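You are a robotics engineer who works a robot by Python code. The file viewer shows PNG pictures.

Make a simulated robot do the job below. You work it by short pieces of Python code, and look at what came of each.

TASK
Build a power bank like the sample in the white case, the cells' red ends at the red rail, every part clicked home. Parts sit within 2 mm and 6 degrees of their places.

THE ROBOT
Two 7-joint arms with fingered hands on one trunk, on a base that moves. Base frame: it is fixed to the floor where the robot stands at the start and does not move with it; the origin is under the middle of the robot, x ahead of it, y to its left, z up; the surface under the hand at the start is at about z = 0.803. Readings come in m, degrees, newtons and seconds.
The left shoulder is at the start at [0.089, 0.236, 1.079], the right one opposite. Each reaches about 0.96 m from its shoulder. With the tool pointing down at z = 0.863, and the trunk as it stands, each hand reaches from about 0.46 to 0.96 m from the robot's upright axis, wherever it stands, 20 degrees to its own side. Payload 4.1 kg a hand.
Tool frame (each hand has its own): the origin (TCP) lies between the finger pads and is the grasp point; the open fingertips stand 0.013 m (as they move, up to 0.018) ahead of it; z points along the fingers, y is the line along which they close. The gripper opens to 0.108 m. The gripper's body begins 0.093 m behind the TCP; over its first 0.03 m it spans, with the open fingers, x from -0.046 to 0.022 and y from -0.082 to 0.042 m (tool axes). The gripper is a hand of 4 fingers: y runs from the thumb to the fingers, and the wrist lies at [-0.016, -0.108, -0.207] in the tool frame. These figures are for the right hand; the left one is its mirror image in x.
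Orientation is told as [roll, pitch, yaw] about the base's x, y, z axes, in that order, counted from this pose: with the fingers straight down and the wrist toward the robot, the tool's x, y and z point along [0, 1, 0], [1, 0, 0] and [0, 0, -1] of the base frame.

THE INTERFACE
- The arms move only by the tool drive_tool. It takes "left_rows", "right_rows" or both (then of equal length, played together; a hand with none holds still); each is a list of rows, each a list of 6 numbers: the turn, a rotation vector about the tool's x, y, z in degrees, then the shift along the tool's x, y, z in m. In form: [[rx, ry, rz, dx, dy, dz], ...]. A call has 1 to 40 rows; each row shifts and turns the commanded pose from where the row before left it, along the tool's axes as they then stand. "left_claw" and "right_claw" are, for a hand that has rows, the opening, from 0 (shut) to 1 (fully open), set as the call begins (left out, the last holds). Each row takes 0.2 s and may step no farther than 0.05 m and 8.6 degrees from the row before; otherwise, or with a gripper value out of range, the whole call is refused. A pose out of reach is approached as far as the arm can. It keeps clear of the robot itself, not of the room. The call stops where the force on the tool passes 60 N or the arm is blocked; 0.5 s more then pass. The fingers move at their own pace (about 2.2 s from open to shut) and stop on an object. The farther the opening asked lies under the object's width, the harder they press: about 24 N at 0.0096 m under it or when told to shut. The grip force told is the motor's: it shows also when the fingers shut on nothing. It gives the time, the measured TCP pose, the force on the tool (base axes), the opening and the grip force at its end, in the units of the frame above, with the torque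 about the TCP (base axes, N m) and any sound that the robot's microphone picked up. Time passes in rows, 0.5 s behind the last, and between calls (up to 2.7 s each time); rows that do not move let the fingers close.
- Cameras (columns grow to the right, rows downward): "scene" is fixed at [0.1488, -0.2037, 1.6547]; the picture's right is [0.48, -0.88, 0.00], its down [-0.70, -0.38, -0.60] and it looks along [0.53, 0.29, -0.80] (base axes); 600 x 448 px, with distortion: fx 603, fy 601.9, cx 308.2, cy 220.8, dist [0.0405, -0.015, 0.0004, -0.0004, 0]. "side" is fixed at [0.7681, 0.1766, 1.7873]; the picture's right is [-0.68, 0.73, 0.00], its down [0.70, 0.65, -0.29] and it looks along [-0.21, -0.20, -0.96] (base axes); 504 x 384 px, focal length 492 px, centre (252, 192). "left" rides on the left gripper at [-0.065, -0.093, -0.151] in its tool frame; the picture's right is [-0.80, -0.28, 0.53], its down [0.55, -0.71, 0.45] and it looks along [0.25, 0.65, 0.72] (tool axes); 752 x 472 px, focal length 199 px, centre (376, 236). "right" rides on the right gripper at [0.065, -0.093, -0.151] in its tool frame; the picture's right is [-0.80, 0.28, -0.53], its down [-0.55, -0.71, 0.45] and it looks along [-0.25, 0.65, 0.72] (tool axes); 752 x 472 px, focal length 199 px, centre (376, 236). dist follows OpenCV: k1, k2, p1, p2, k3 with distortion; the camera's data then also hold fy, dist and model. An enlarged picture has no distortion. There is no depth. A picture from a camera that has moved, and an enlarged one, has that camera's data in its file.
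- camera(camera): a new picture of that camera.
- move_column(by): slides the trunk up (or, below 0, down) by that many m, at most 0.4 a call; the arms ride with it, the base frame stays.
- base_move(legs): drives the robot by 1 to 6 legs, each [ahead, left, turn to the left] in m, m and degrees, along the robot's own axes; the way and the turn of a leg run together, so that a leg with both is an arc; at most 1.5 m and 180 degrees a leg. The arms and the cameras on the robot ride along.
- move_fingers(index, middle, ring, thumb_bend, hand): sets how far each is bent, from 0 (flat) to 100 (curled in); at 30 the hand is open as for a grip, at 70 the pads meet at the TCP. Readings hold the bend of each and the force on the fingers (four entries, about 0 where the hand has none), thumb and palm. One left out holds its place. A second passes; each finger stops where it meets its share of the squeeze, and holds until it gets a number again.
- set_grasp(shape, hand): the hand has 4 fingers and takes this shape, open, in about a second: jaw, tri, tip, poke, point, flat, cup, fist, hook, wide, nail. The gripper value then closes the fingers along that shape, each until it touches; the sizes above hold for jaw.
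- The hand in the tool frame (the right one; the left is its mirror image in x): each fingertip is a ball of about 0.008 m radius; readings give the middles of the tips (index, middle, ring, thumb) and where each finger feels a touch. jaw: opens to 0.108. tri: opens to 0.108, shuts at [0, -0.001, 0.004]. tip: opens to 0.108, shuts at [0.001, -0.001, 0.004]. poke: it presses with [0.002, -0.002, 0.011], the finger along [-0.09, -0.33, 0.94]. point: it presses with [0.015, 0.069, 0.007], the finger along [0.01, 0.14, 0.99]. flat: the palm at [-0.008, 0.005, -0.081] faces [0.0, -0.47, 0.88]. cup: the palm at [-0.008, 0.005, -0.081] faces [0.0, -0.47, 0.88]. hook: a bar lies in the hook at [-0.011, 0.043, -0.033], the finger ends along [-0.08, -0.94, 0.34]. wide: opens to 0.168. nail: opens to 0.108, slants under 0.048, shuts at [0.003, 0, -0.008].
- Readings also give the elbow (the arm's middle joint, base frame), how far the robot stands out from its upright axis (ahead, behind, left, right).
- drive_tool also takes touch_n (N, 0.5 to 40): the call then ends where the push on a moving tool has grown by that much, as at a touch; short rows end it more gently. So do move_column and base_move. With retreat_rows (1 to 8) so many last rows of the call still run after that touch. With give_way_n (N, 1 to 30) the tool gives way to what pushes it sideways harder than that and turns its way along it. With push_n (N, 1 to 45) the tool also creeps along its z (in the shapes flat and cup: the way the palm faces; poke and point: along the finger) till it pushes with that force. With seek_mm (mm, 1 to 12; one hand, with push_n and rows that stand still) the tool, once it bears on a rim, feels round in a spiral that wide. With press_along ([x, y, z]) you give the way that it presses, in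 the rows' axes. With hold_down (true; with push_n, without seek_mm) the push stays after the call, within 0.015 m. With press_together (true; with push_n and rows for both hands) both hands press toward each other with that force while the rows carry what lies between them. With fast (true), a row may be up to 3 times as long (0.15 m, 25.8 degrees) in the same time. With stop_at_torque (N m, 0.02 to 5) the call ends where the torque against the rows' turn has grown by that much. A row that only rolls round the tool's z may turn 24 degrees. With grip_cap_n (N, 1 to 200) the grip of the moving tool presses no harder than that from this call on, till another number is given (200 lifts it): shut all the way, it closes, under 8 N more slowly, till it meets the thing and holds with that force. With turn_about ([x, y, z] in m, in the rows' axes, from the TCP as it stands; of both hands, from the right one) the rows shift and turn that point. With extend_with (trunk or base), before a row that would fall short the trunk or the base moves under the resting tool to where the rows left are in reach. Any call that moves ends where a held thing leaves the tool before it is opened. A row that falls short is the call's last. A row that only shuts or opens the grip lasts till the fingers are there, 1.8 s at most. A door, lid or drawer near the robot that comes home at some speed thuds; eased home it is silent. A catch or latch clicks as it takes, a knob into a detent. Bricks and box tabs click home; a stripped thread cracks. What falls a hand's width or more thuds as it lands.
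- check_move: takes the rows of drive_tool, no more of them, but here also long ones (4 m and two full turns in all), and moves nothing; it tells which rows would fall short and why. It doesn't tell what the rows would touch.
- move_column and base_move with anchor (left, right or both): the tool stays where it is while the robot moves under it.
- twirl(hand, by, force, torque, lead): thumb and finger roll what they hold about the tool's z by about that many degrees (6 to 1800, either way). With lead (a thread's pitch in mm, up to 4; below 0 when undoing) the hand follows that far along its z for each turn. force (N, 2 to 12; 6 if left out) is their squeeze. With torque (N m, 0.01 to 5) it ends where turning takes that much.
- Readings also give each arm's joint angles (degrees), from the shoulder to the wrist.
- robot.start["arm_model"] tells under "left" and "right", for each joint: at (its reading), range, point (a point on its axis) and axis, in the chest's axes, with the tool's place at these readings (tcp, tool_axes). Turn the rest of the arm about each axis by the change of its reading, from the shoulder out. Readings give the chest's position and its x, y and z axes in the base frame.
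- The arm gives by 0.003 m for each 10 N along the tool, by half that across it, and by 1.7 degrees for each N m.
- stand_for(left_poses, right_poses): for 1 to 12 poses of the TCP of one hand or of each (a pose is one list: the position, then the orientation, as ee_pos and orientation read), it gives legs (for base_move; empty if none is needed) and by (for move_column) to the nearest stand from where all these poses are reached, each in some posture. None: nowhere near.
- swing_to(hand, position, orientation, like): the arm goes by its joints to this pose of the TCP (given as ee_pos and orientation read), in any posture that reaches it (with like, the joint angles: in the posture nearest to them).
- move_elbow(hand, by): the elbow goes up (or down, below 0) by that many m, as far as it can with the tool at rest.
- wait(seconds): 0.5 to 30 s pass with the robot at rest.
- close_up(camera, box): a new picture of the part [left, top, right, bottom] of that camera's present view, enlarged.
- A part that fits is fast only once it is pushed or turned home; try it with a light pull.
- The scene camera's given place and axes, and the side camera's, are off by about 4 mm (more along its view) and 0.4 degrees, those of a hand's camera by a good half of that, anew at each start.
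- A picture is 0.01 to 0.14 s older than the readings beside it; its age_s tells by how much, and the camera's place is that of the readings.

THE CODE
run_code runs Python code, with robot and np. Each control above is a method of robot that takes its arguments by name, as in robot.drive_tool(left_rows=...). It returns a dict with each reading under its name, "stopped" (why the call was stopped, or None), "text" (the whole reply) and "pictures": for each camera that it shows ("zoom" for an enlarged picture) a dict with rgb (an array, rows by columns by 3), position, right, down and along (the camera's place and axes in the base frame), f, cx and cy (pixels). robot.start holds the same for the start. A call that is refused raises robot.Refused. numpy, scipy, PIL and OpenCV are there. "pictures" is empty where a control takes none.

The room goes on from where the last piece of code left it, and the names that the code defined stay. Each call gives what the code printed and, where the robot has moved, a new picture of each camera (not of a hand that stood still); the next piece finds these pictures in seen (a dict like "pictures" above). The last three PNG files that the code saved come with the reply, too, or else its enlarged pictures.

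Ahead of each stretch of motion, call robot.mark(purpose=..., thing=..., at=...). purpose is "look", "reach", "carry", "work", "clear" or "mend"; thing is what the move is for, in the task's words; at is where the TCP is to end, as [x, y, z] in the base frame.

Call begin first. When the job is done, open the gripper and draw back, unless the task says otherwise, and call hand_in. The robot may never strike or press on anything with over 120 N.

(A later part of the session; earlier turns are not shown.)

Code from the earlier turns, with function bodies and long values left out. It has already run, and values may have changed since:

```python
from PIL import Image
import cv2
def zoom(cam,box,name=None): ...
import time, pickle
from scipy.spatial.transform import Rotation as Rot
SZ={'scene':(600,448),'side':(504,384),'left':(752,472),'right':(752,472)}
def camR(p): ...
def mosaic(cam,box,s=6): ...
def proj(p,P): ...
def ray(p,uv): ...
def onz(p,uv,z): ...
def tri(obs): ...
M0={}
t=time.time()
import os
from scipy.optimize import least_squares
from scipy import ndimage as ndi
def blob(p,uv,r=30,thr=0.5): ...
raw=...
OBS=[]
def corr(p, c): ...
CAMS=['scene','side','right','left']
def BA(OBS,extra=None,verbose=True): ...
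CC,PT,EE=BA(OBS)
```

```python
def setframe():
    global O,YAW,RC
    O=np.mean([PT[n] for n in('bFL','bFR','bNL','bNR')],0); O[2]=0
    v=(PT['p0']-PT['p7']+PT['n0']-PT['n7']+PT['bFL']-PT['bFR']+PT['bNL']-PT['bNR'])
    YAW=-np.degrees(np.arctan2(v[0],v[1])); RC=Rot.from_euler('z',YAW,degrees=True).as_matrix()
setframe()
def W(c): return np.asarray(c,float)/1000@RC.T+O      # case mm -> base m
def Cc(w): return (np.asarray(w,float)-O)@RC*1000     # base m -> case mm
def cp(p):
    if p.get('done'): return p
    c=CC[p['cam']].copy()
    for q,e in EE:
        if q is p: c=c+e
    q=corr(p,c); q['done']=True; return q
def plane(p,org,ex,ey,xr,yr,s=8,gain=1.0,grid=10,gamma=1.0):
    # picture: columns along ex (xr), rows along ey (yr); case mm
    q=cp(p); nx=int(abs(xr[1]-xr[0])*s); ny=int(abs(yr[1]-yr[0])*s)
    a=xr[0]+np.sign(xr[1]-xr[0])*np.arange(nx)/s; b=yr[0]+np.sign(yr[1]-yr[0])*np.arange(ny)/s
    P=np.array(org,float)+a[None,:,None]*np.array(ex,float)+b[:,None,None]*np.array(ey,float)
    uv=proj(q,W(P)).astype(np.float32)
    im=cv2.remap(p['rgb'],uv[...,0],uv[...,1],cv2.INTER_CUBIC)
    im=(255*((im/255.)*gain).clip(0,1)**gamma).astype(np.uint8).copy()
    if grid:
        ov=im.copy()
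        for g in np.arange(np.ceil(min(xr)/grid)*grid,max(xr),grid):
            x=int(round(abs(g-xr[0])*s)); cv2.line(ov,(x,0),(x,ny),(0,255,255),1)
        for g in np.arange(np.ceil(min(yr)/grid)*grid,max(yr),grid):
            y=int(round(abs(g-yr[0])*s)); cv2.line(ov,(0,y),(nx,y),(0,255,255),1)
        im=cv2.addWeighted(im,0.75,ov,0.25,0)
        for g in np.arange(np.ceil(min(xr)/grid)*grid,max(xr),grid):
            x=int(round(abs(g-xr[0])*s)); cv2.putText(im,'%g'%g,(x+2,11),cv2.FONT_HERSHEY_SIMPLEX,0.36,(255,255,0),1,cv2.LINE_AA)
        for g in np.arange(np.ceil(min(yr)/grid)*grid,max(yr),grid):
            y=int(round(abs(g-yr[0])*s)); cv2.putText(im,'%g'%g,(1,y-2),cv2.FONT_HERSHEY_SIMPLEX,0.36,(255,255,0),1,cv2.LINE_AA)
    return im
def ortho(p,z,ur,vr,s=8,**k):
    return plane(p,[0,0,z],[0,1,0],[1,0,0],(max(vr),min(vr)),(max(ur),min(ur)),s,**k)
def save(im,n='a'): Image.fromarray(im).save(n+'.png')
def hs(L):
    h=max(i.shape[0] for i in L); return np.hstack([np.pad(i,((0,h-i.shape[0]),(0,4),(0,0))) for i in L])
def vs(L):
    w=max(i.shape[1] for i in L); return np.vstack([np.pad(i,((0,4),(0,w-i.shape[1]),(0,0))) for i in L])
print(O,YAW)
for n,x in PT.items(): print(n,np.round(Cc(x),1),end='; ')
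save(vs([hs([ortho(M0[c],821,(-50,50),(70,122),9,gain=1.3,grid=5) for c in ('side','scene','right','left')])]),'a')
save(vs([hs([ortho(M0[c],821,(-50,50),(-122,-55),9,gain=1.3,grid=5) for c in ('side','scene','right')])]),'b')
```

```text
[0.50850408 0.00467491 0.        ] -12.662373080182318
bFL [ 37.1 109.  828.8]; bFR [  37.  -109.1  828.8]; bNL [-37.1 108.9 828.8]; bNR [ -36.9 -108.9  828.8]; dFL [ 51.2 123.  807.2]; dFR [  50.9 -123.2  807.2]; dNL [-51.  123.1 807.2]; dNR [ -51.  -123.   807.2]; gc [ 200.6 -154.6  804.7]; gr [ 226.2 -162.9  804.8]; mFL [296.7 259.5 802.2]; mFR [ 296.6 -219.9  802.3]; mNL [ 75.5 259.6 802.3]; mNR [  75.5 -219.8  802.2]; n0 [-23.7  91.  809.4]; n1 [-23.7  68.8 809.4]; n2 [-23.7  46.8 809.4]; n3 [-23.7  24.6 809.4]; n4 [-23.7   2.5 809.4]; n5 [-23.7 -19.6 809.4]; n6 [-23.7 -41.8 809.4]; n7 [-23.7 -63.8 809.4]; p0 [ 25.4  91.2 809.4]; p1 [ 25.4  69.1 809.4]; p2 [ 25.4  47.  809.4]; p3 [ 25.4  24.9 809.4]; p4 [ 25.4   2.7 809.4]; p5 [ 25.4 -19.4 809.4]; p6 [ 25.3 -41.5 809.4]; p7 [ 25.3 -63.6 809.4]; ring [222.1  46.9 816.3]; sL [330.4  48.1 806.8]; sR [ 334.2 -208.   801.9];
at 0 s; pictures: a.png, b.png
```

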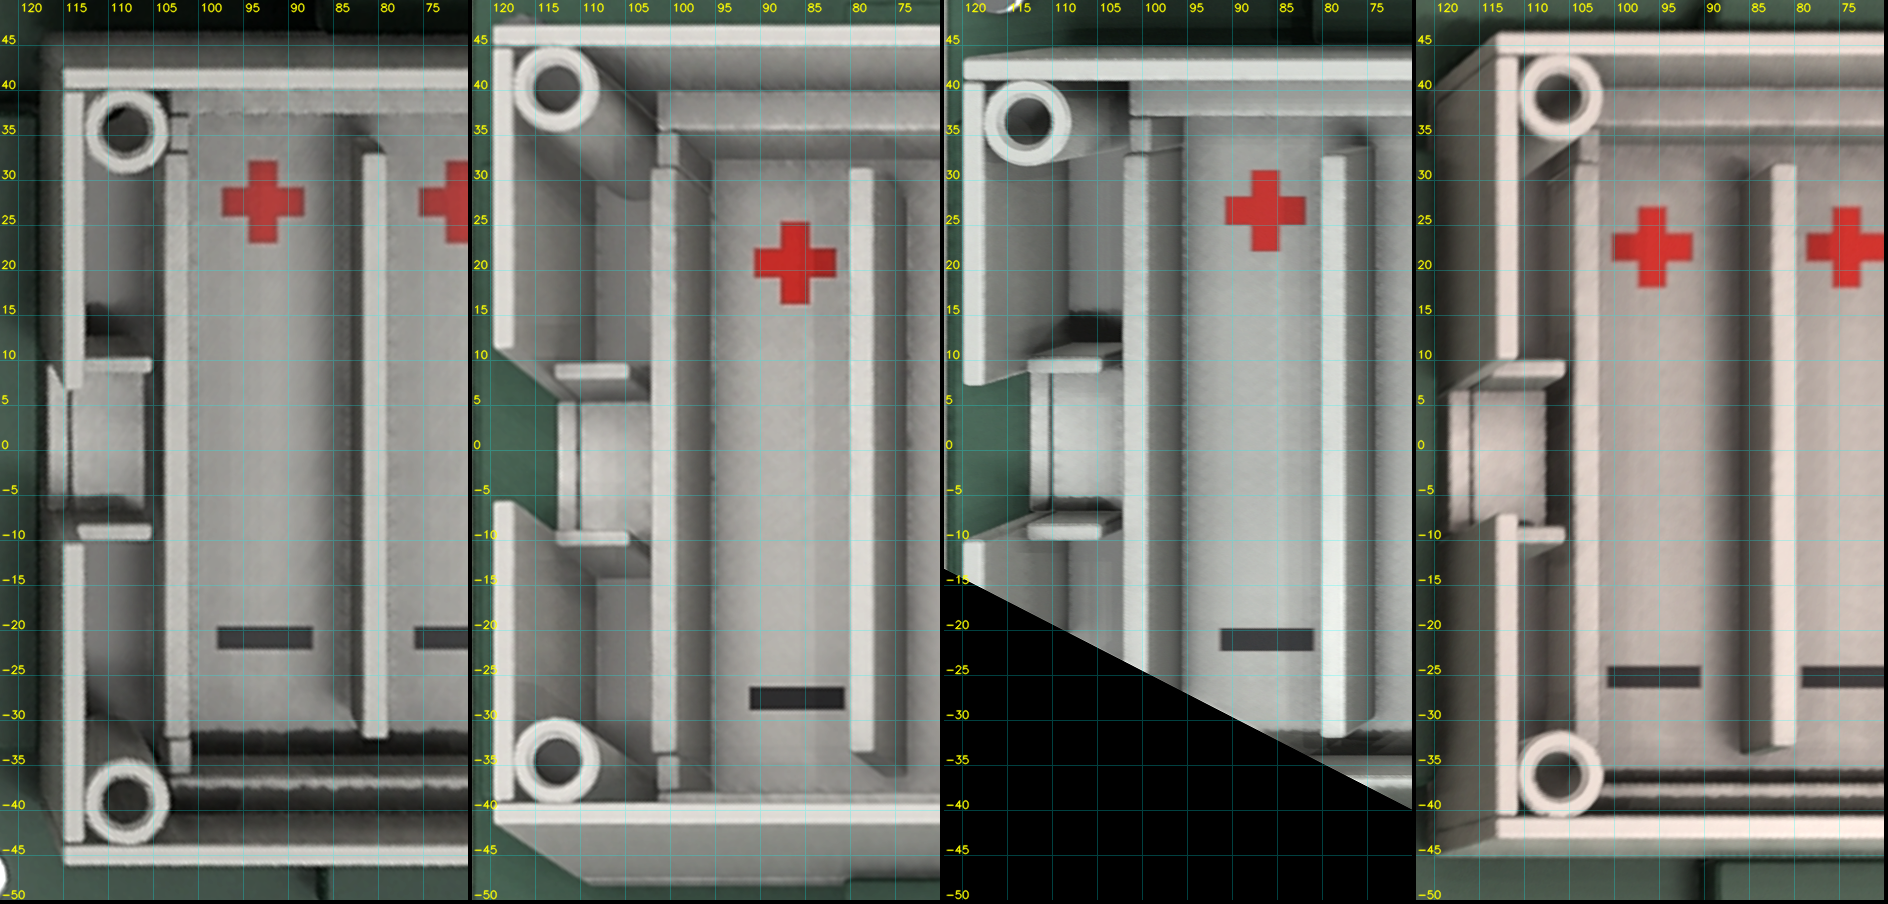

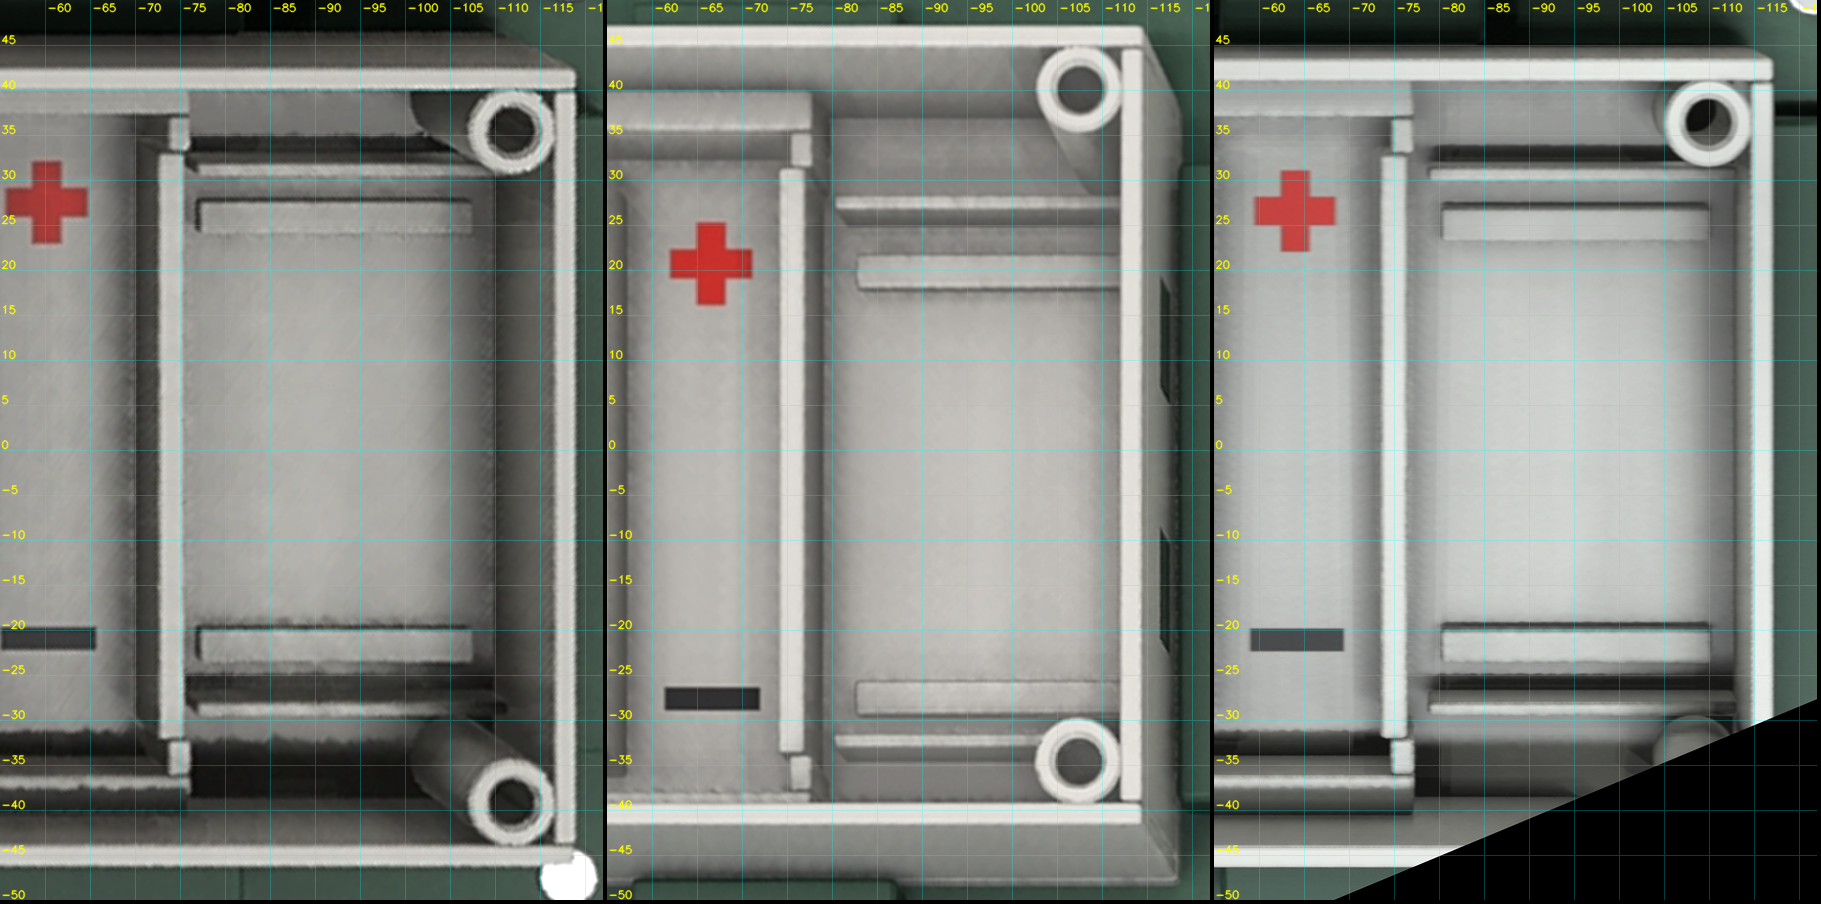

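```python
save(vs([ortho(M0[c],818,(90,165),(-200,-5),7,gain=1.6,grid=10,gamma=0.7) for c in ('side','scene')]),'a')
save(vs([ortho(M0[c],804,(175,260),(-200,-20),7,gain=1.6,grid=10,gamma=0.8) for c in ('side','scene')]),'b')
```

```text
at 0 s; pictures: a.png, b.png
```

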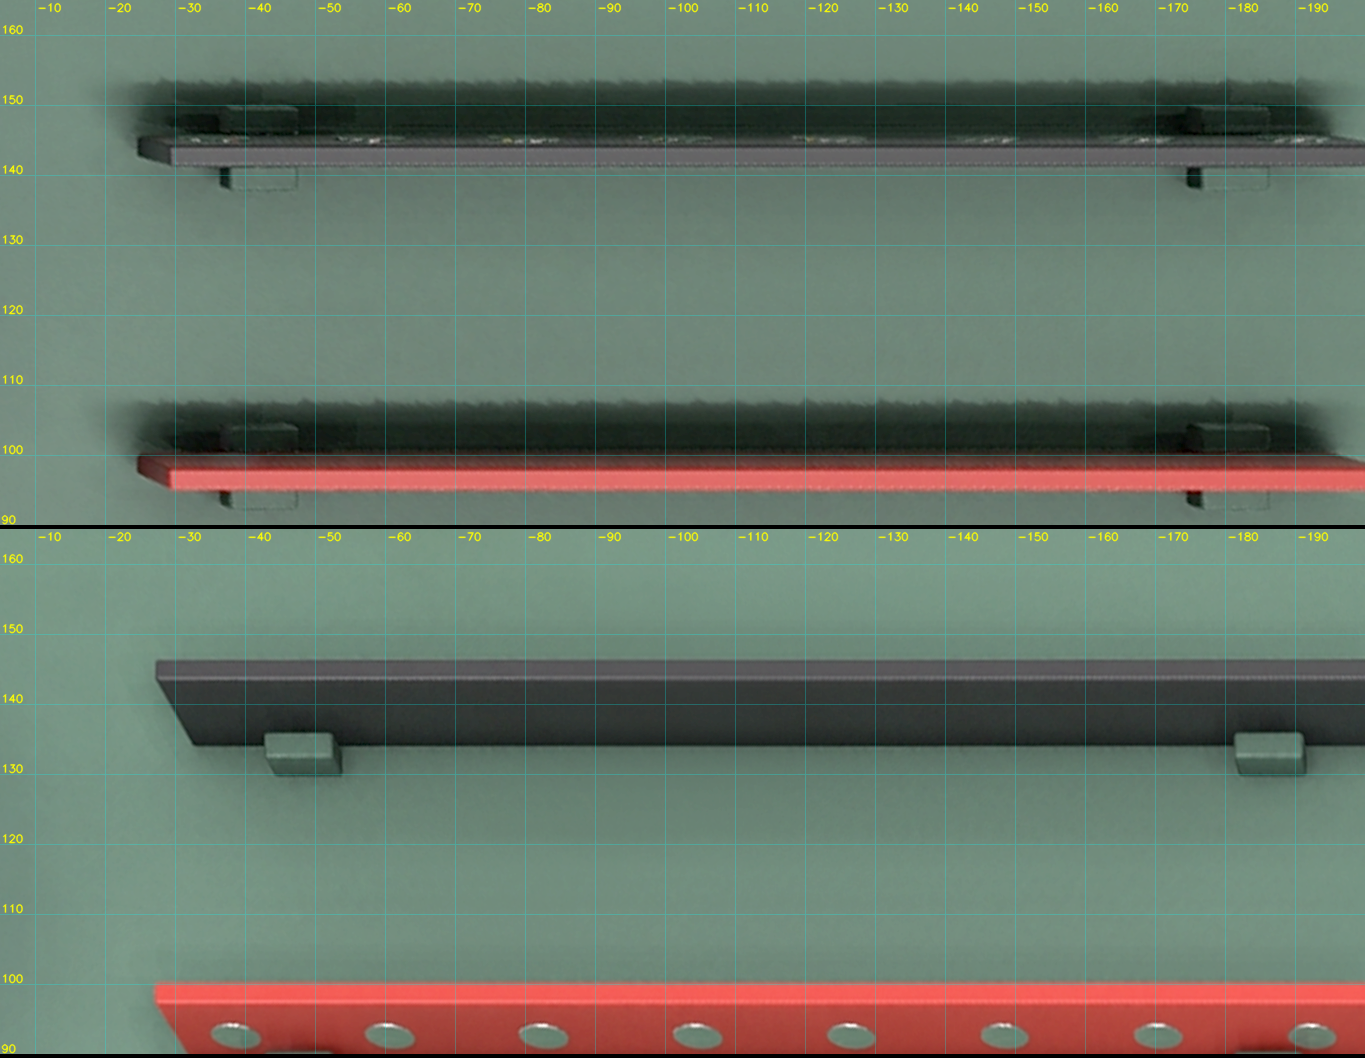

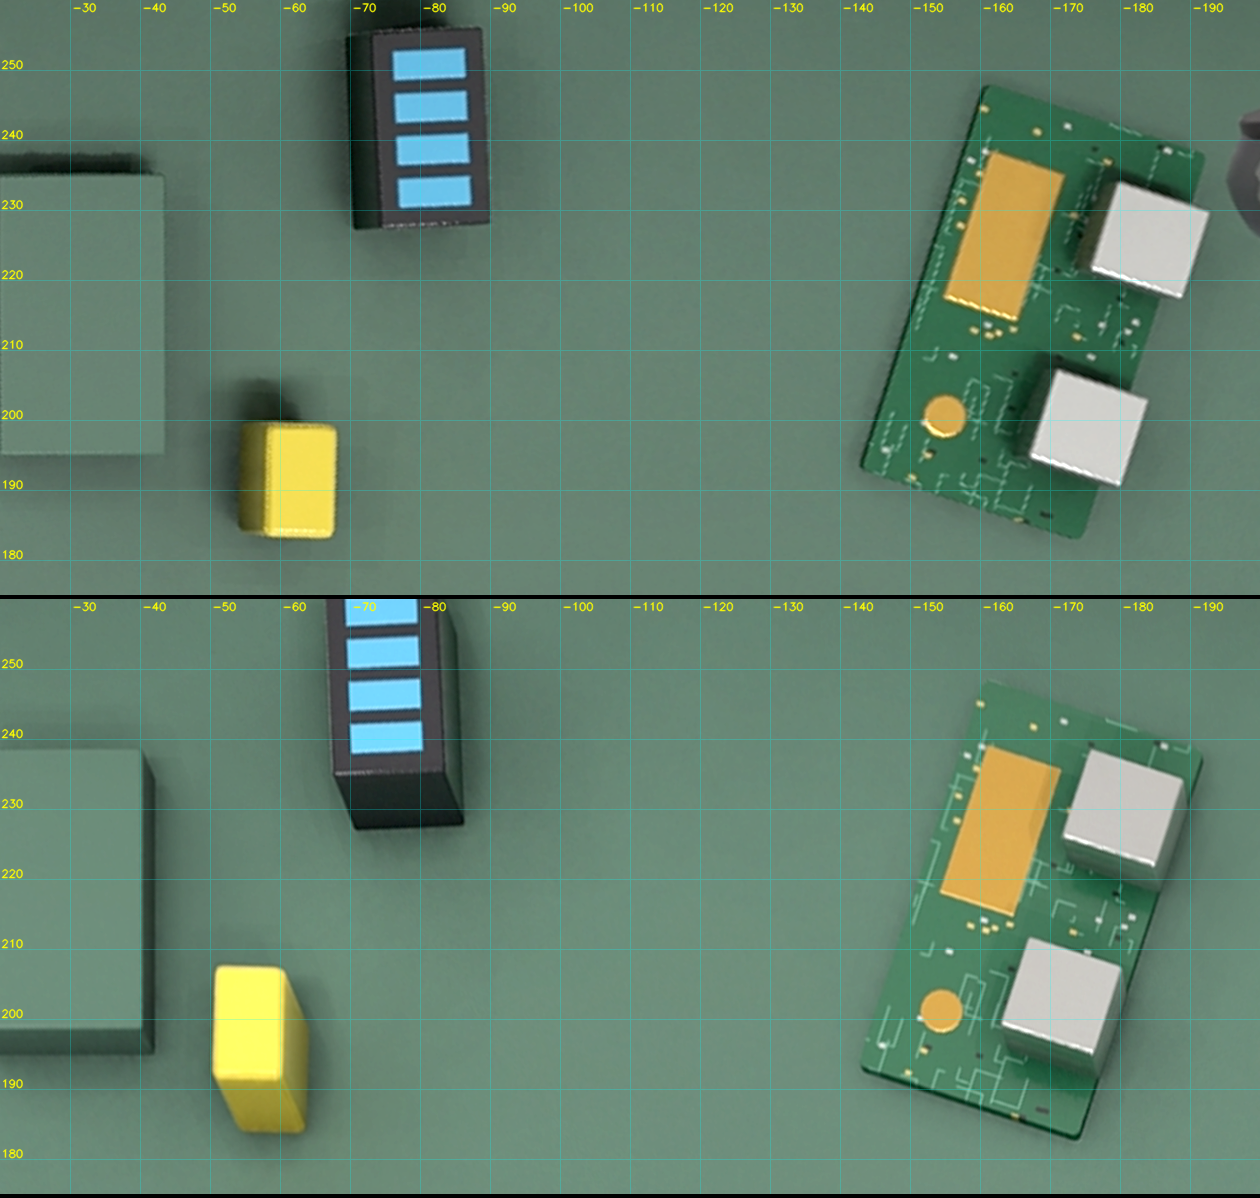

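```python
import json
print(json.dumps(robot.start['arm_model'],default=lambda o:np.round(o,4).tolist()))
save(hs([ortho(M0[c],813,(75,200),(0,270),4,gain=1.6,grid=10,gamma=0.8) for c in ('side',)]),'a')
save(vs([ortho(M0[c],816.3,(190,300),(10,270),5,gain=3.0,grid=10,gamma=1.2) for c in ('side','scene')]),'b')
```

```text
{"left": {"at": [61.32, 76.79, -18.54, 122.1, 79.91, -101.34, 52.9], "range": [[-66.0, 170.0], [-23.0, 147.0], [-147.0, 147.0], [2.0, 144.0], [-164.0, 164.0], [-115.0, 115.0], [-172.0, 172.0]], "point": [[0.0656, 0.1649, 0.0007], [0.0846, 0.2352, 0.0116], [0.1356, 0.338, 0.0145], [0.2764, 0.5667, 0.041], [0.337, 0.502, 0.1066], [0.4571, 0.3659, 0.2538], [0.4905, 0.3659, 0.2101]], "axis": [[0.0012, -0.9551, -0.2962], [0.4764, -0.2599, 0.84], [-0.4439, -0.8957, -0.0254], [0.5681, -0.2594, -0.781], [-0.3512, 0.7818, -0.5151], [-0.6332, -0.6036, -0.4844], [-0.6071, -0.0007, 0.7946]], "slides": [false, false, false, false, false, false, false], "tcp": [0.5667, 0.3498, 0.0476], "tool_axes": [[-0.0009, 1.0, 0.0002], [1.0, 0.0009, 0.0067], [0.0067, 0.0002, -1.0]]}, "right": {"at": [85.47, 56.36, -47.18, 95.0, -111.12, 94.24, -128.19], "range": [[-66.0, 170.0], [-23.0, 147.0], [-147.0, 147.0], [2.0, 144.0], [-164.0, 164.0], [-115.0, 115.0], [-172.0, 172.0]], "point": [[0.0656, -0.1664, 0.0005], [0.0872, -0.2341, 0.0196], [0.1759, -0.3055, 0.0347], [0.399, -0.449, 0.0839], [0.4717, -0.3838, 0.135], [0.5307, -0.1675, 0.2014], [0.5642, -0.1675, 0.1577]], "axis": [[-0.0012, -0.9555, 0.2949], [-0.0751, -0.2939, -0.9529], [0.7723, -0.6217, 0.1309], [-0.3738, -0.2779, 0.8849], [0.4445, 0.7837, 0.4339], [-0.6247, 0.6183, -0.4769], [0.6074, 0.001, -0.7944]], "slides": [false, false, false, false, false, false, false], "tcp": [0.6404, -0.1511, -0.0048], "tool_axes": [[-0.0005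, 1.0, 0.0008], [1.0, 0.0005, 0.007], [0.007, 0.0008, -1.0]]}}
at 0 s; pictures: a.png, b.png
```

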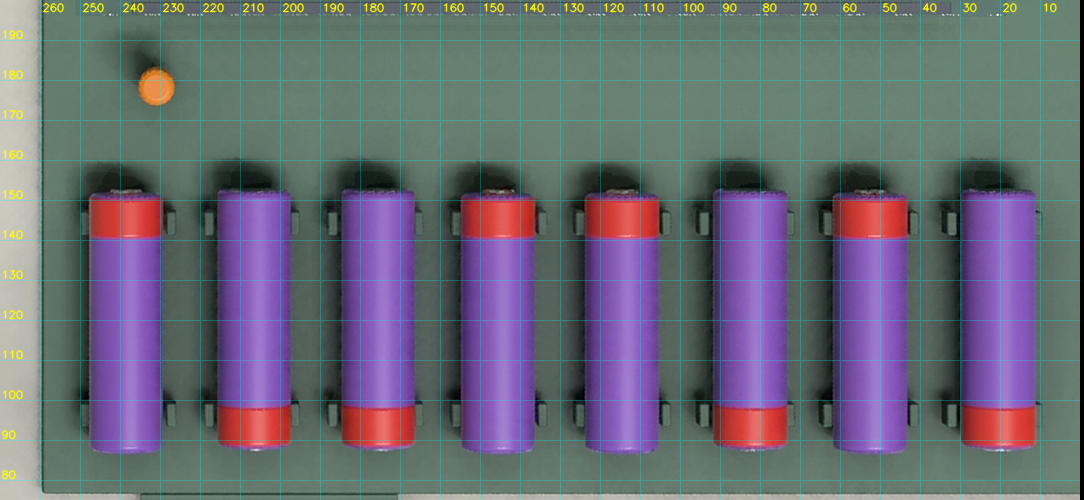

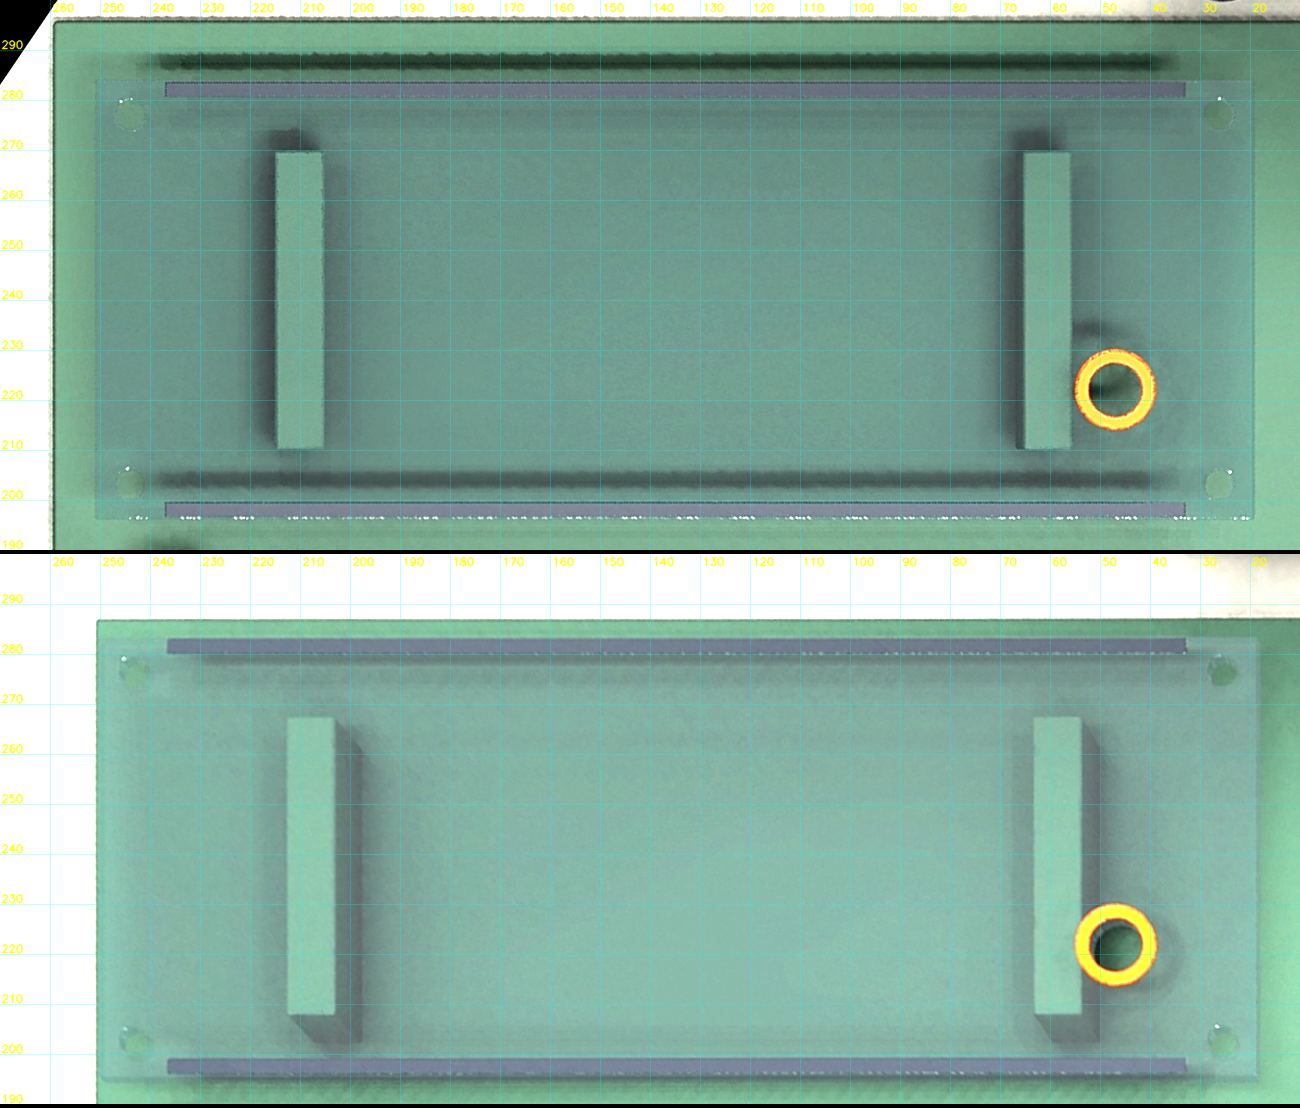

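```python
R0=np.array([[0,1,0],[1,0,0],[0,0,-1]],float).T
def oriR(o): return Rot.from_euler('xyz',o,degrees=True).as_matrix()@R0
def pose(r,h): return np.array(r[h+'_ee_pos'],float),oriR(r[h+'_orientation'])
def tips(r,h):
    p,R=pose(r,h); return p+np.array(r[h+'_fingertips'])@R.T
def look(cam,P,half=0.04,name=None,ref=None):
    # enlarged picture round world point P (m)
    b=ref or (seen.get(cam) if 'seen' in globals() and seen and cam in seen else robot.start['pictures'][cam])
    uv=proj(b,P); d=(np.asarray(P)-b['position'])@np.array(b['along'])
    Wd,Hd=SZ[cam]; hh=max(half*b['f']/d,Hd/12); hw=hh*Wd/Hd
    hw=min(hw,Wd/2);hh=min(hh,Hd/2)
    cx=np.clip(uv[0],hw,Wd-hw); cy=np.clip(uv[1],hh,Hd-hh)
    p=robot.close_up(camera=cam,box=[float(cx-hw),float(cy-hh),float(cx+hw),float(cy+hh)])['pictures']['zoom']
    p=dict(p);p['cam']=cam
    if name: save(p['rgb'],name)
    return p
def ball(im,p,P,r=0.008,col=(0,255,0)):
    q=cp(p); uv=proj(q,P); d=P-q['position']; n=d/np.linalg.norm(d)
    a=np.cross(n,[0,0,1.]);a/=np.linalg.norm(a);b=np.cross(n,a)
    t=np.linspace(0,2*np.pi,40); c=proj(q,P+r*(np.cos(t)[:,None]*a+np.sin(t)[:,None]*b))
    cv2.polylines(im,[(c*16).astype(np.int32)],True,col,1,cv2.LINE_AA,4)
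def bright(im,g=1.5,gam=0.8): return (255*((im/255.)*g).clip(0,1)**gam).astype(np.uint8).copy()
S=robot.start
L=[]
for cam,h,i in (('right','right',0),('right','right',3),('side','right',0),('scene','left',3),('scene','left',0),('side','left',0)):
    T=tips(S,h); p=look(cam,T[i]+[0,0,0.008],0.025); im=bright(p['rgb'],1.8)
    for t in T: ball(im,p,t)
    L.append(im)
save(vs([hs(L[:2]),hs(L[2:5])]),'a')
```

```text
at 0 s; pictures: a.png
```

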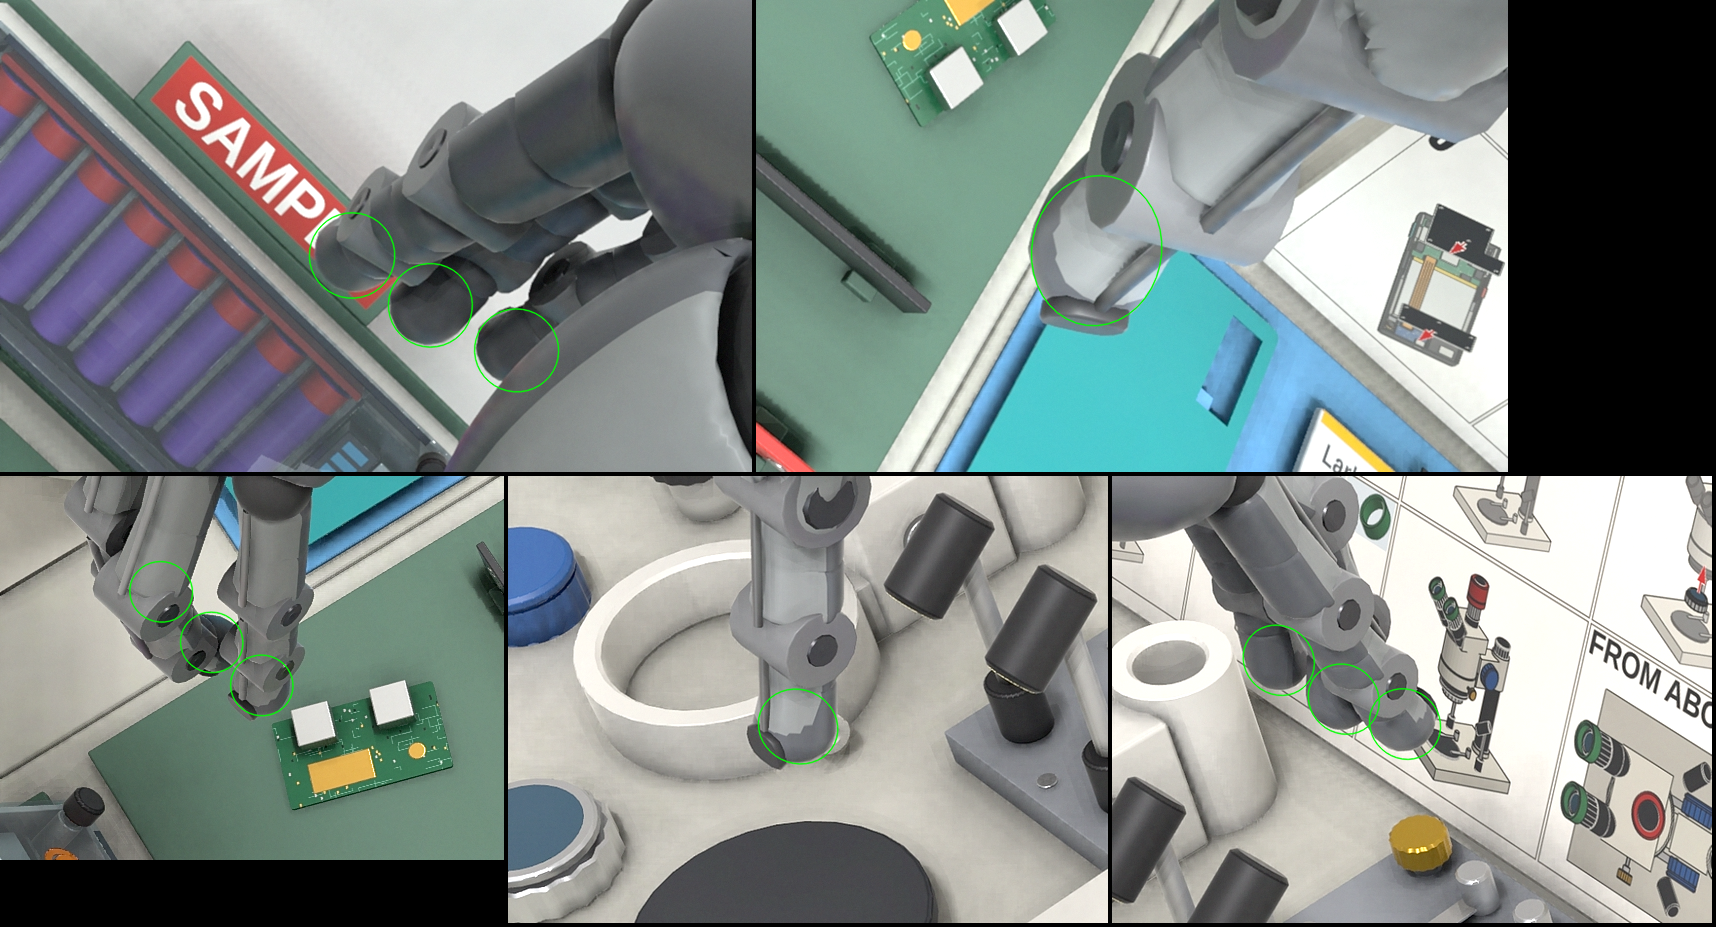

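```python
ks=2520/2312; kr=2520/2161
def T3(**o):
    ob=[(cp(M0[c]),np.array(u,float)*{'scene':ks,'right':kr}.get(c,1)) for c,u in o.items()]
    X,e=tri(ob); return Cc(X),np.round(np.array(e)*1000,2)
hFR=T3(scene=(2087,490),side=(146,459),left=(1501,71),right=(2035,636))
hNR=T3(scene=(1956,697),side=(312,452),left=(1505,354),right=(1911,747))
hFL=T3(side=(491,1039),left=(590,567),right=(1641,262))
hNL=T3(scene=(1341,316),side=(644,990),left=(639,770),right=(1529,393))
for h in (hFR,hNR,hFL,hNL): print(np.round(h[0],1),h[1])
sv=(hFL[0]+hNL[0]-hFR[0]-hNR[0]); sv/=np.linalg.norm(sv)
su=(hFL[0]-hNL[0]+hFR[0]-hNR[0]); su-=sv*(su@sv); su/=np.linalg.norm(su); sw=np.cross(su,sv)
so=(hFL[0]+hNL[0]+hFR[0]+hNR[0])/4
print(su,sv,sw,so)
def samp(c,h,ur,vr,s=8,**k): return plane(M0[c],so+sw*h,sv,su,(max(vr),min(vr)),(max(ur),min(ur)),s,**k)
save(hs([samp(c,-9,(-50,50),(-122,-60),8,gain=2.5,grid=5) for c in ('side','scene','left')]),'a')
save(hs([samp(c,-9,(-50,50),(122,85),8,gain=2.5,grid=5) for c in ('side','scene','left','right')]),'b')
```

```text
[ 341.5 -188.8  899.6] [0.66 0.51 0.84 1.11]
[ 302.7 -188.6  836.7] [0.42 0.55 1.35 0.87]
[342.   28.9 898.5] [0.38 0.42 0.38]
[302.8  29.2 836.1] [0.12 0.31 0.35 0.17]
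[0.52934626 0.00245083 0.84840234] [ 0.0014379  0.9999918 -0.0037859] [-0.84840466  0.00322397  0.52933839] [322.25637306 -79.8339755  867.74899524]
at 0 s; pictures: a.png, b.png
```

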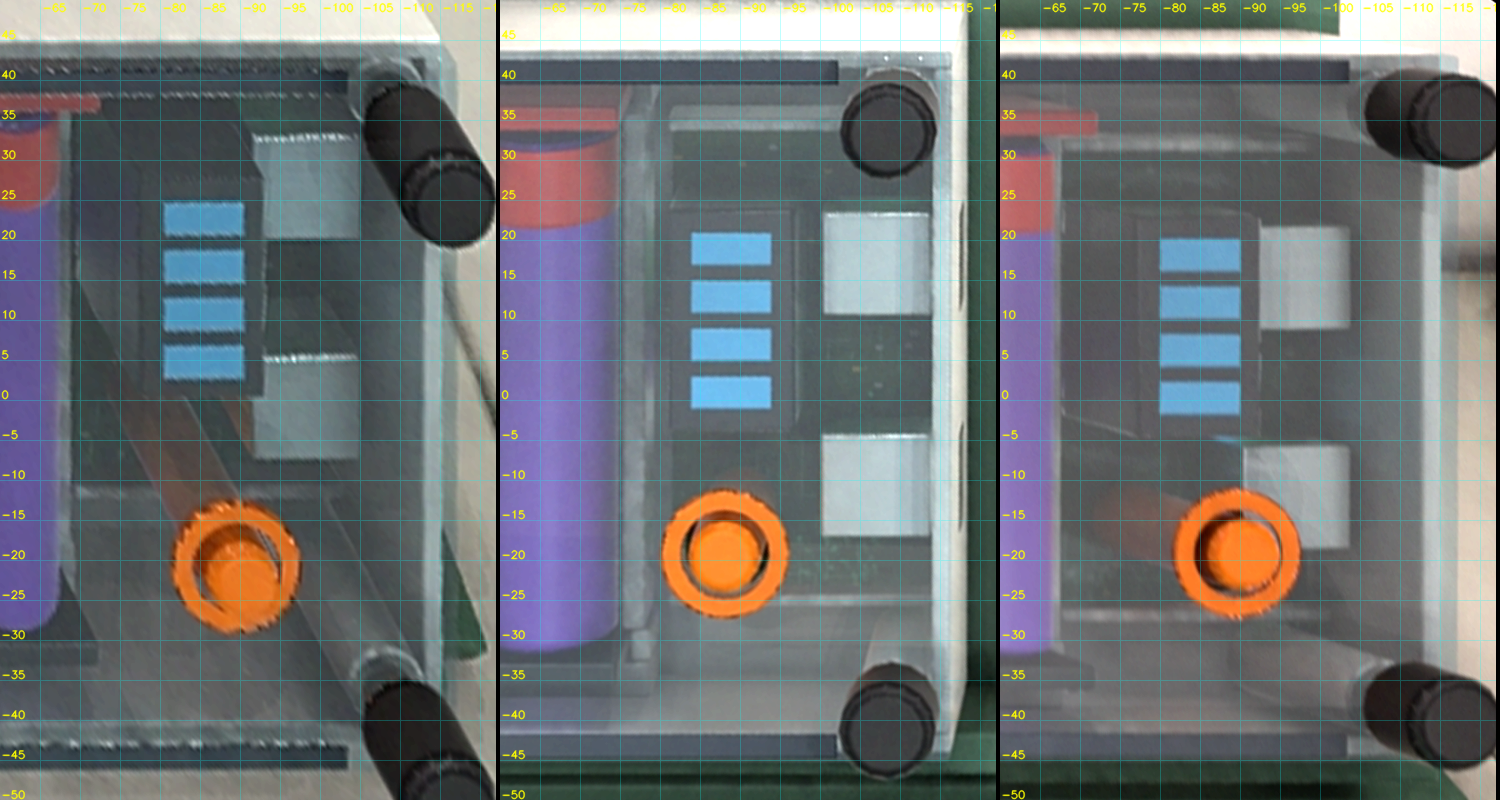

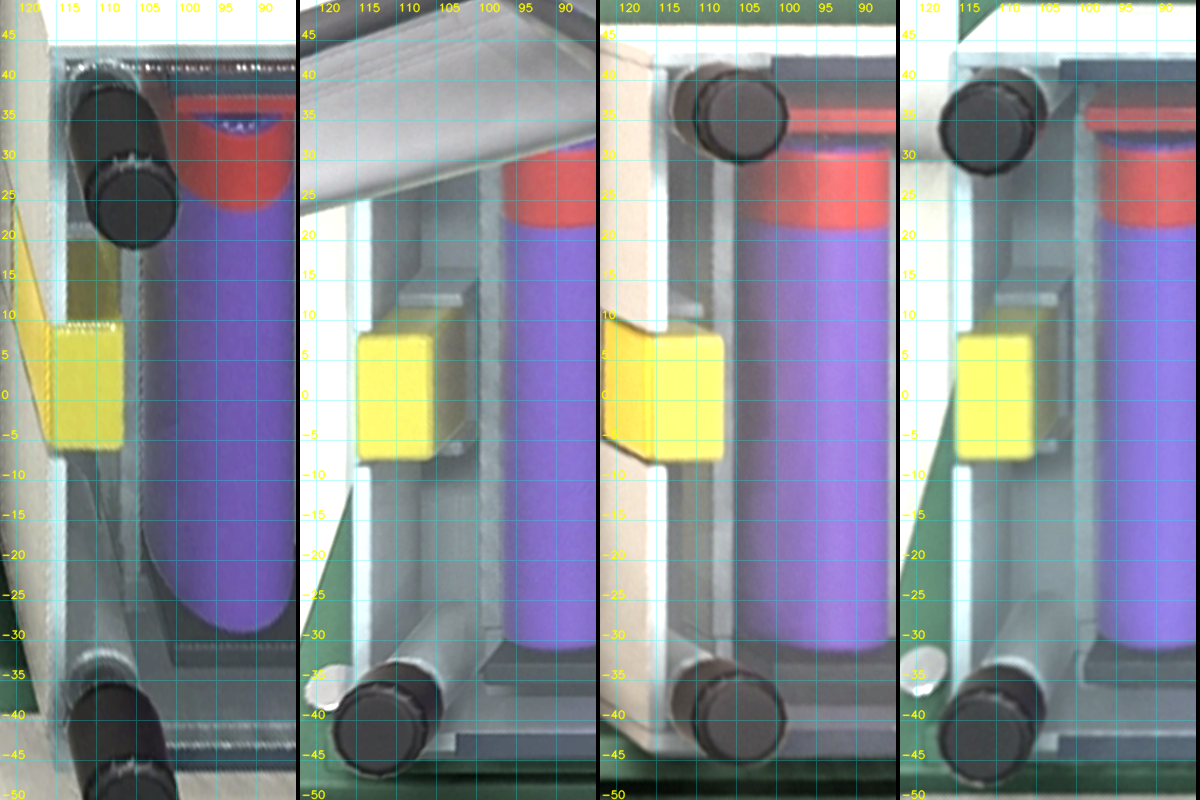

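```python
AM=robot.start['arm_model']
def fk(h,q,chest=None):
    m=AM[h]; R=np.eye(3); t=np.zeros(3); pts=[]
    for a,p,qi,q0 in zip(m['axis'],m['point'],q,m['at']):
        a=np.array(a);p=np.array(p); pts.append(R@p+t)
        Ri=Rot.from_rotvec(a/np.linalg.norm(a)*np.radians(qi-q0)).as_matrix()
        t=R@(p-Ri@p)+t; R=R@Ri
    ch=np.array([0.0047,0.0013,1.0679]) if chest is None else chest
    return R@np.array(m['tcp'])+t+ch, R@np.array(m['tool_axes']).T, np.array(pts)+ch
def ik(h,p,R,q0,chest=None):
    lo,hi=np.array(AM[h]['range']).T
    def f(q):
        a,b,_=fk(h,q,chest); return np.concatenate([(a-p)*1000,np.degrees(Rot.from_matrix(b@R.T).as_rotvec())*3,(q-q0)*0.003])
    s=least_squares(f,np.clip(q0,lo+3.01,hi-3.01),bounds=(lo+3,hi-3))
    return s.x,np.linalg.norm(f(s.x)[:6])
def TR(yaw=0,tx=0,ty=0):
    # tool rotation: yaw about z counted from the case's axes, then small tilts about the case's u (tx) and v (ty)
    return RC@Rot.from_euler('xy',[tx,ty],degrees=True).as_matrix()@Rot.from_euler('z',yaw,degrees=True).as_matrix()@R0
for h,sg in (('right',1),('left',-1)):
  for dz in (0,0.15):
    ch=np.array([0.0047,0.0013,1.0679+dz])
    for nm,c in (('slot0',(0,91,840)),('slot7',(0,-64,840)),('cell1',(120,207,820)),('cell7',(120,21,820))):
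        q=np.array(AM[h]['at']); out=[]
        for y in range(0,181,30):
            q,e=ik(h,W(c),TR(sg*y),q,ch); out.append(int(e))
        print(h,dz,nm,out,np.round(q),np.round(fk(h,q,ch)[2][3],2))
```

```text
right 0 slot0 [0, 0, 0, 18, 0, 0, 0] [ 125.   -1. -140.   62. -161.  -80. -138.] [ 0.39 -0.04  1.24]
right 0 slot7 [0, 0, 0, 25, 0, 0, 30] [ 129.   18. -144.   92. -161.  -65. -152.] [ 0.4  -0.15  1.31]
right 0 cell1 [0, 0, 0, 58, 0, 24, 55] [ 105.  -11. -144.   14. -161.  -92. -132.] [ 0.42 -0.03  1.1 ]
right 0 cell7 [0, 0, 0, 52, 0, 0, 40] [ 110.    8. -144.   44. -161.  -92. -145.] [ 0.45 -0.13  1.17]
right 0.15 slot0 [0, 0, 0, 11, 0, 0, 13] [ 110.   -6. -144.   58. -161.  -69. -143.] [ 0.42 -0.04  1.29]
right 0.15 slot7 [0, 0, 0, 0, 0, 0, 41] [ 113.   14. -144.   89. -161.  -50. -159.] [ 0.45 -0.15  1.36]
right 0.15 cell1 [0, 0, 0, 55, 10, 43, 78] [  95.  -11. -144.   22. -161.  -74. -141.] [ 0.42 -0.04  1.19]
right 0.15 cell7 [0, 0, 0, 0, 0, 14, 60] [  97.    7. -144.   44. -161.  -76. -153.] [ 0.47 -0.14  1.24]
left 0 slot0 [0, 0, 0, 0, 0, 0, 0] [  77.   36.  -64.   97.  120. -112. -110.] [0.46 0.35 1.05]
left 0 slot7 [0, 0, 0, 0, 0, 0, 0] [  79.   16.  -60.   87.  116. -112.  -99.] [0.47 0.22 1.02]
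left 0 cell1 [0, 0, 0, 0, 0, 0, 0] [  89.   30.  -87.   56.  119. -112. -148.] [0.47 0.29 1.1 ]
left 0 cell7 [0, 0, 0, 0, 0, 0, 0] [  90.   13.  -78.   51.  119. -112. -133.] [0.47 0.18 1.08]
left 0.15 slot0 [0, 0, 0, 0, 0, 0, 0] [  65.   30.  -69.   90.  103. -107. -118.] [0.44 0.33 1.1 ]
left 0.15 slot7 [0, 0, 0, 0, 0, 0, 0] [  72.   13.  -74.   80.  107. -101. -111.] [0.46 0.21 1.11]
left 0.15 cell1 [0, 0, 0, 0, 0, 0, 0] [  71.   18.  -70.   39.   92. -112. -157.] [0.46 0.24 1.12]
left 0.15 cell7 [0, 0, 0, 0, 0, 0, 0] [  77.   -4.  -68.   24.   92. -110. -150.] [0.43 0.1  1.12]
at 0 s; pictures: none, as the robot has not moved
```

```python
def sweep(h,c,ys,dz=0):
    ch=np.array([0.0047,0.0013,1.0679+dz]); q=np.array(AM[h]['at']); out=[]
    lo,hi=np.array(AM[h]['range']).T
    for y in ys:
        q,e=ik(h,W(c),TR(y),q,ch); out.append('%d:%d/%d'%(y,e,np.minimum(q-lo,hi-q).min()))
    return ' '.join(out),np.round(q)
for nm,c in (('board',(215,-167,815)),('bay',(0,-96,830)),('yellow',(191,-58,815)),('yseat',(0,111,830)),('rail',(97,-115,820))):
    print('R',nm,sweep('right',c,range(0,101,20)),sweep('right',c,range(0,-121,-30)))
for nm,c in (('yellow',(191,-58,815)),('yseat',(0,111,830)),('slot0',(0,91,840)),('slot7',(0,-64,840)),('cell1',(120,207,820)),('cell7',(120,21,820)),('lid',(240,135,815)),('screw',(-20,230,825)),('bNR',(-37,-109,840))):
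    print('L',nm,sweep('left',c,range(0,-181,-30)),sweep('left',c,range(0,61,30))[0])
# screws, button
for nm,o in dict(s0=dict(side=(1616,898),scene=(382,633),left=(605,1604)),s1=dict(side=(1738,813),scene=(260,741),left=(717,1779)),s2=dict(side=(1821,927),scene=(156,656),left=(524,1816)),s3=dict(side=(1698,1013),scene=(278,552),left=(433,1649)),btn=dict(side=(1321,1306),scene=(608,249),left=(210,1269),right=(750,162)),blk=dict(side=(1901,946),scene=(66,678),left=(484,1915))).items():
    x,e=T3(**o); print(nm,np.round(x,1),e)
save(vs([hs([ortho(M0[c],821.7,(88,152),vr,12,gain=1.6,grid=5,gamma=0.7) for c in ('side','scene') for vr in ((-20,-40),(-190,-210))])]),'a')
```

```text
R board ('0:0/32 20:0/35 40:0/5 60:35/3 80:2/3 100:6/3', array([ 111.,   40., -144.,   70., -161.,  -51., -105.])) ('0:0/32 -30:0/14 -60:0/3 -90:0/3 -120:0/3', array([ 89.,  30., -96.,  43., -84., 112., -22.]))
R bay ('0:0/4 20:0/13 40:0/15 60:0/20 80:9/3 100:0/3', array([ 129.,   39., -144.,  113., -142.,  -21., -116.])) ('0:0/4 -30:0/3 -60:0/3 -90:0/3 -120:0/4', array([ 88.,  34., -87.,  88., -72., 110.,  23.]))
R yellow ('0:0/28 20:0/35 40:0/19 60:16/3 80:57/3 100:0/3', array([ 114.,   29., -144.,   70., -156.,  -46.,  -99.])) ('0:0/28 -30:0/9 -60:0/3 -90:0/3 -120:0/3', array([  94.,   15., -107.,   28.,  -71.,  112.,  -21.]))
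R yseat ('0:0/6 20:0/19 40:0/33 60:0/31 80:0/3 100:39/3', array([ 107.,   33., -108.,   99.,  -90.,   18., -169.])) ('0:0/6 -30:0/3 -60:0/3 -90:0/3 -120:0/3', array([ 98.,   1., -97.,  43., -62., 112.,  10.]))
R rail ('0:0/19 20:0/28 40:0/31 60:0/3 80:36/3 100:0/3', array([ 122.,   40., -144.,   97., -156.,  -32., -105.])) ('0:0/19 -30:0/3 -60:0/3 -90:0/3 -120:0/3', array([ 88.,  34., -90.,  70., -78., 112.,   5.]))
L yellow ('0:0/30 -30:0/45 -60:0/45 -90:0/36 -120:0/17 -150:23/7 -180:35/3', array([  92.,   -6.,  -62.,   21.,   95., -112., -146.])) 0:0/30 30:0/12 60:0/3
L yseat ('0:0/5 -30:0/8 -60:0/15 -90:0/26 -120:0/18 -150:0/3 -180:0/3', array([  76.,   38.,  -65.,   97.,  119., -112., -112.])) 0:0/5 30:0/3 60:0/3
L slot0 ('0:0/5 -30:0/7 -60:0/14 -90:0/26 -120:0/18 -150:0/3 -180:0/3', array([  77.,   36.,  -64.,   97.,  120., -112., -110.])) 0:0/5 30:0/3 60:0/3
L slot7 ('0:0/5 -30:0/12 -60:0/16 -90:0/26 -120:0/28 -150:0/11 -180:0/3', array([  79.,   16.,  -60.,   87.,  116., -112.,  -99.])) 0:0/5 30:0/3 60:0/3
L cell1 ('0:0/30 -30:0/34 -60:0/40 -90:0/24 -120:0/6 -150:0/3 -180:0/3', array([  89.,   30.,  -87.,   56.,  119., -112., -148.])) 0:0/30 30:0/14 60:0/3
L cell7 ('0:0/23 -30:0/32 -60:0/39 -90:0/35 -120:0/18 -150:0/3 -180:0/3', array([  90.,   13.,  -78.,   51.,  119., -112., -133.])) 0:0/23 30:0/3 60:0/3
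L lid ('0:0/41 -30:0/50 -60:0/42 -90:0/24 -120:26/14 -150:45/7 -180:48/3', array([  89.,    7.,  -68.,   21.,   91., -111., -162.])) 0:0/41 30:0/23 60:0/8
L screw ('0:0/5 -30:0/10 -60:0/19 -90:0/27 -120:0/10 -150:0/3 -180:0/3', array([  75.,   52.,  -68.,  101.,  118., -112., -124.])) 0:0/5 30:0/4 60:0/3
L bNR ('0:0/3 -30:0/9 -60:0/12 -90:0/21 -120:0/33 -150:0/20 -180:0/4', array([  77.,   12.,  -58.,   92.,  115., -111.,  -91.])) 0:0/3 30:0/3 60:6/3
s0 [ 25.3 179.9 822. ] [0.23 0.06 0.27]
s1 [-24.9 179.9 821.7] [0.22 0.16 0.25]
s2 [-24.6 225.  821.8] [0.17 0.11 0.25]
s3 [ 25.3 225.  821.8] [0.33 0.04 0.31]
btn [178.6 230.9 823.2] [0.26 0.04 0.23 0.16]
blk [-45.1 244.9 812.8] [0.22 0.4  0.55]
at 0 s; pictures: a.png
```

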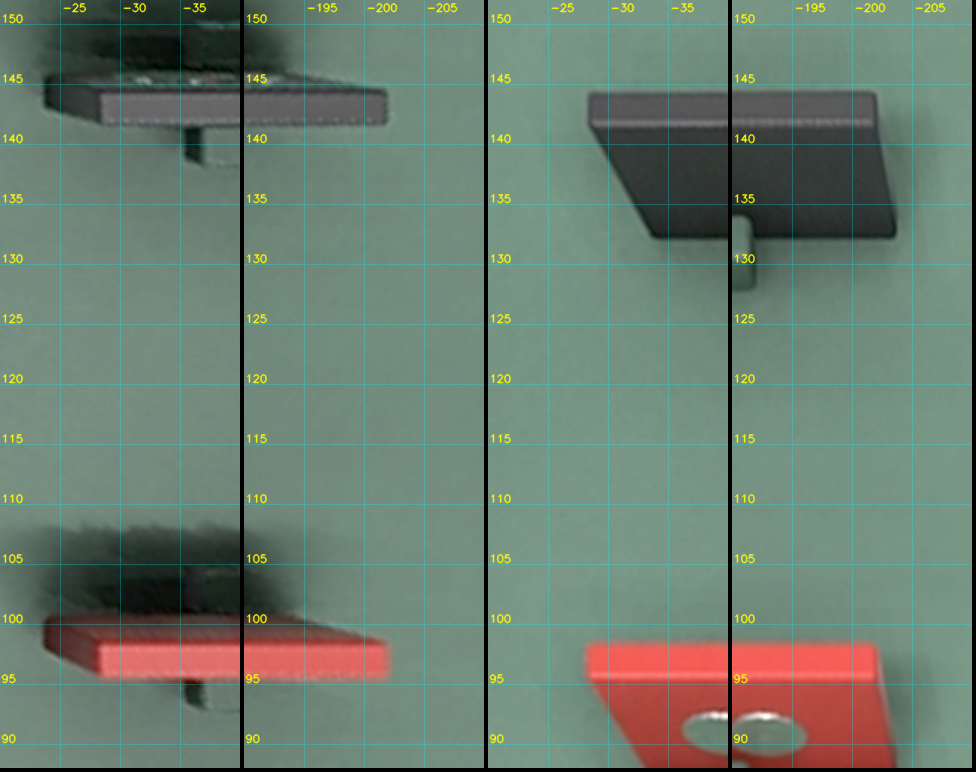

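```python
save(vs([hs([ortho(M0[c],818.2,ur,vr,16,gain=1.4,grid=2) for c in ('side','scene','right') for vr in ((92,108),(-66,-82))]) for ur in ((28,44),(-44,-28))]),'a')
```

```text
at 0 s; pictures: a.png
```

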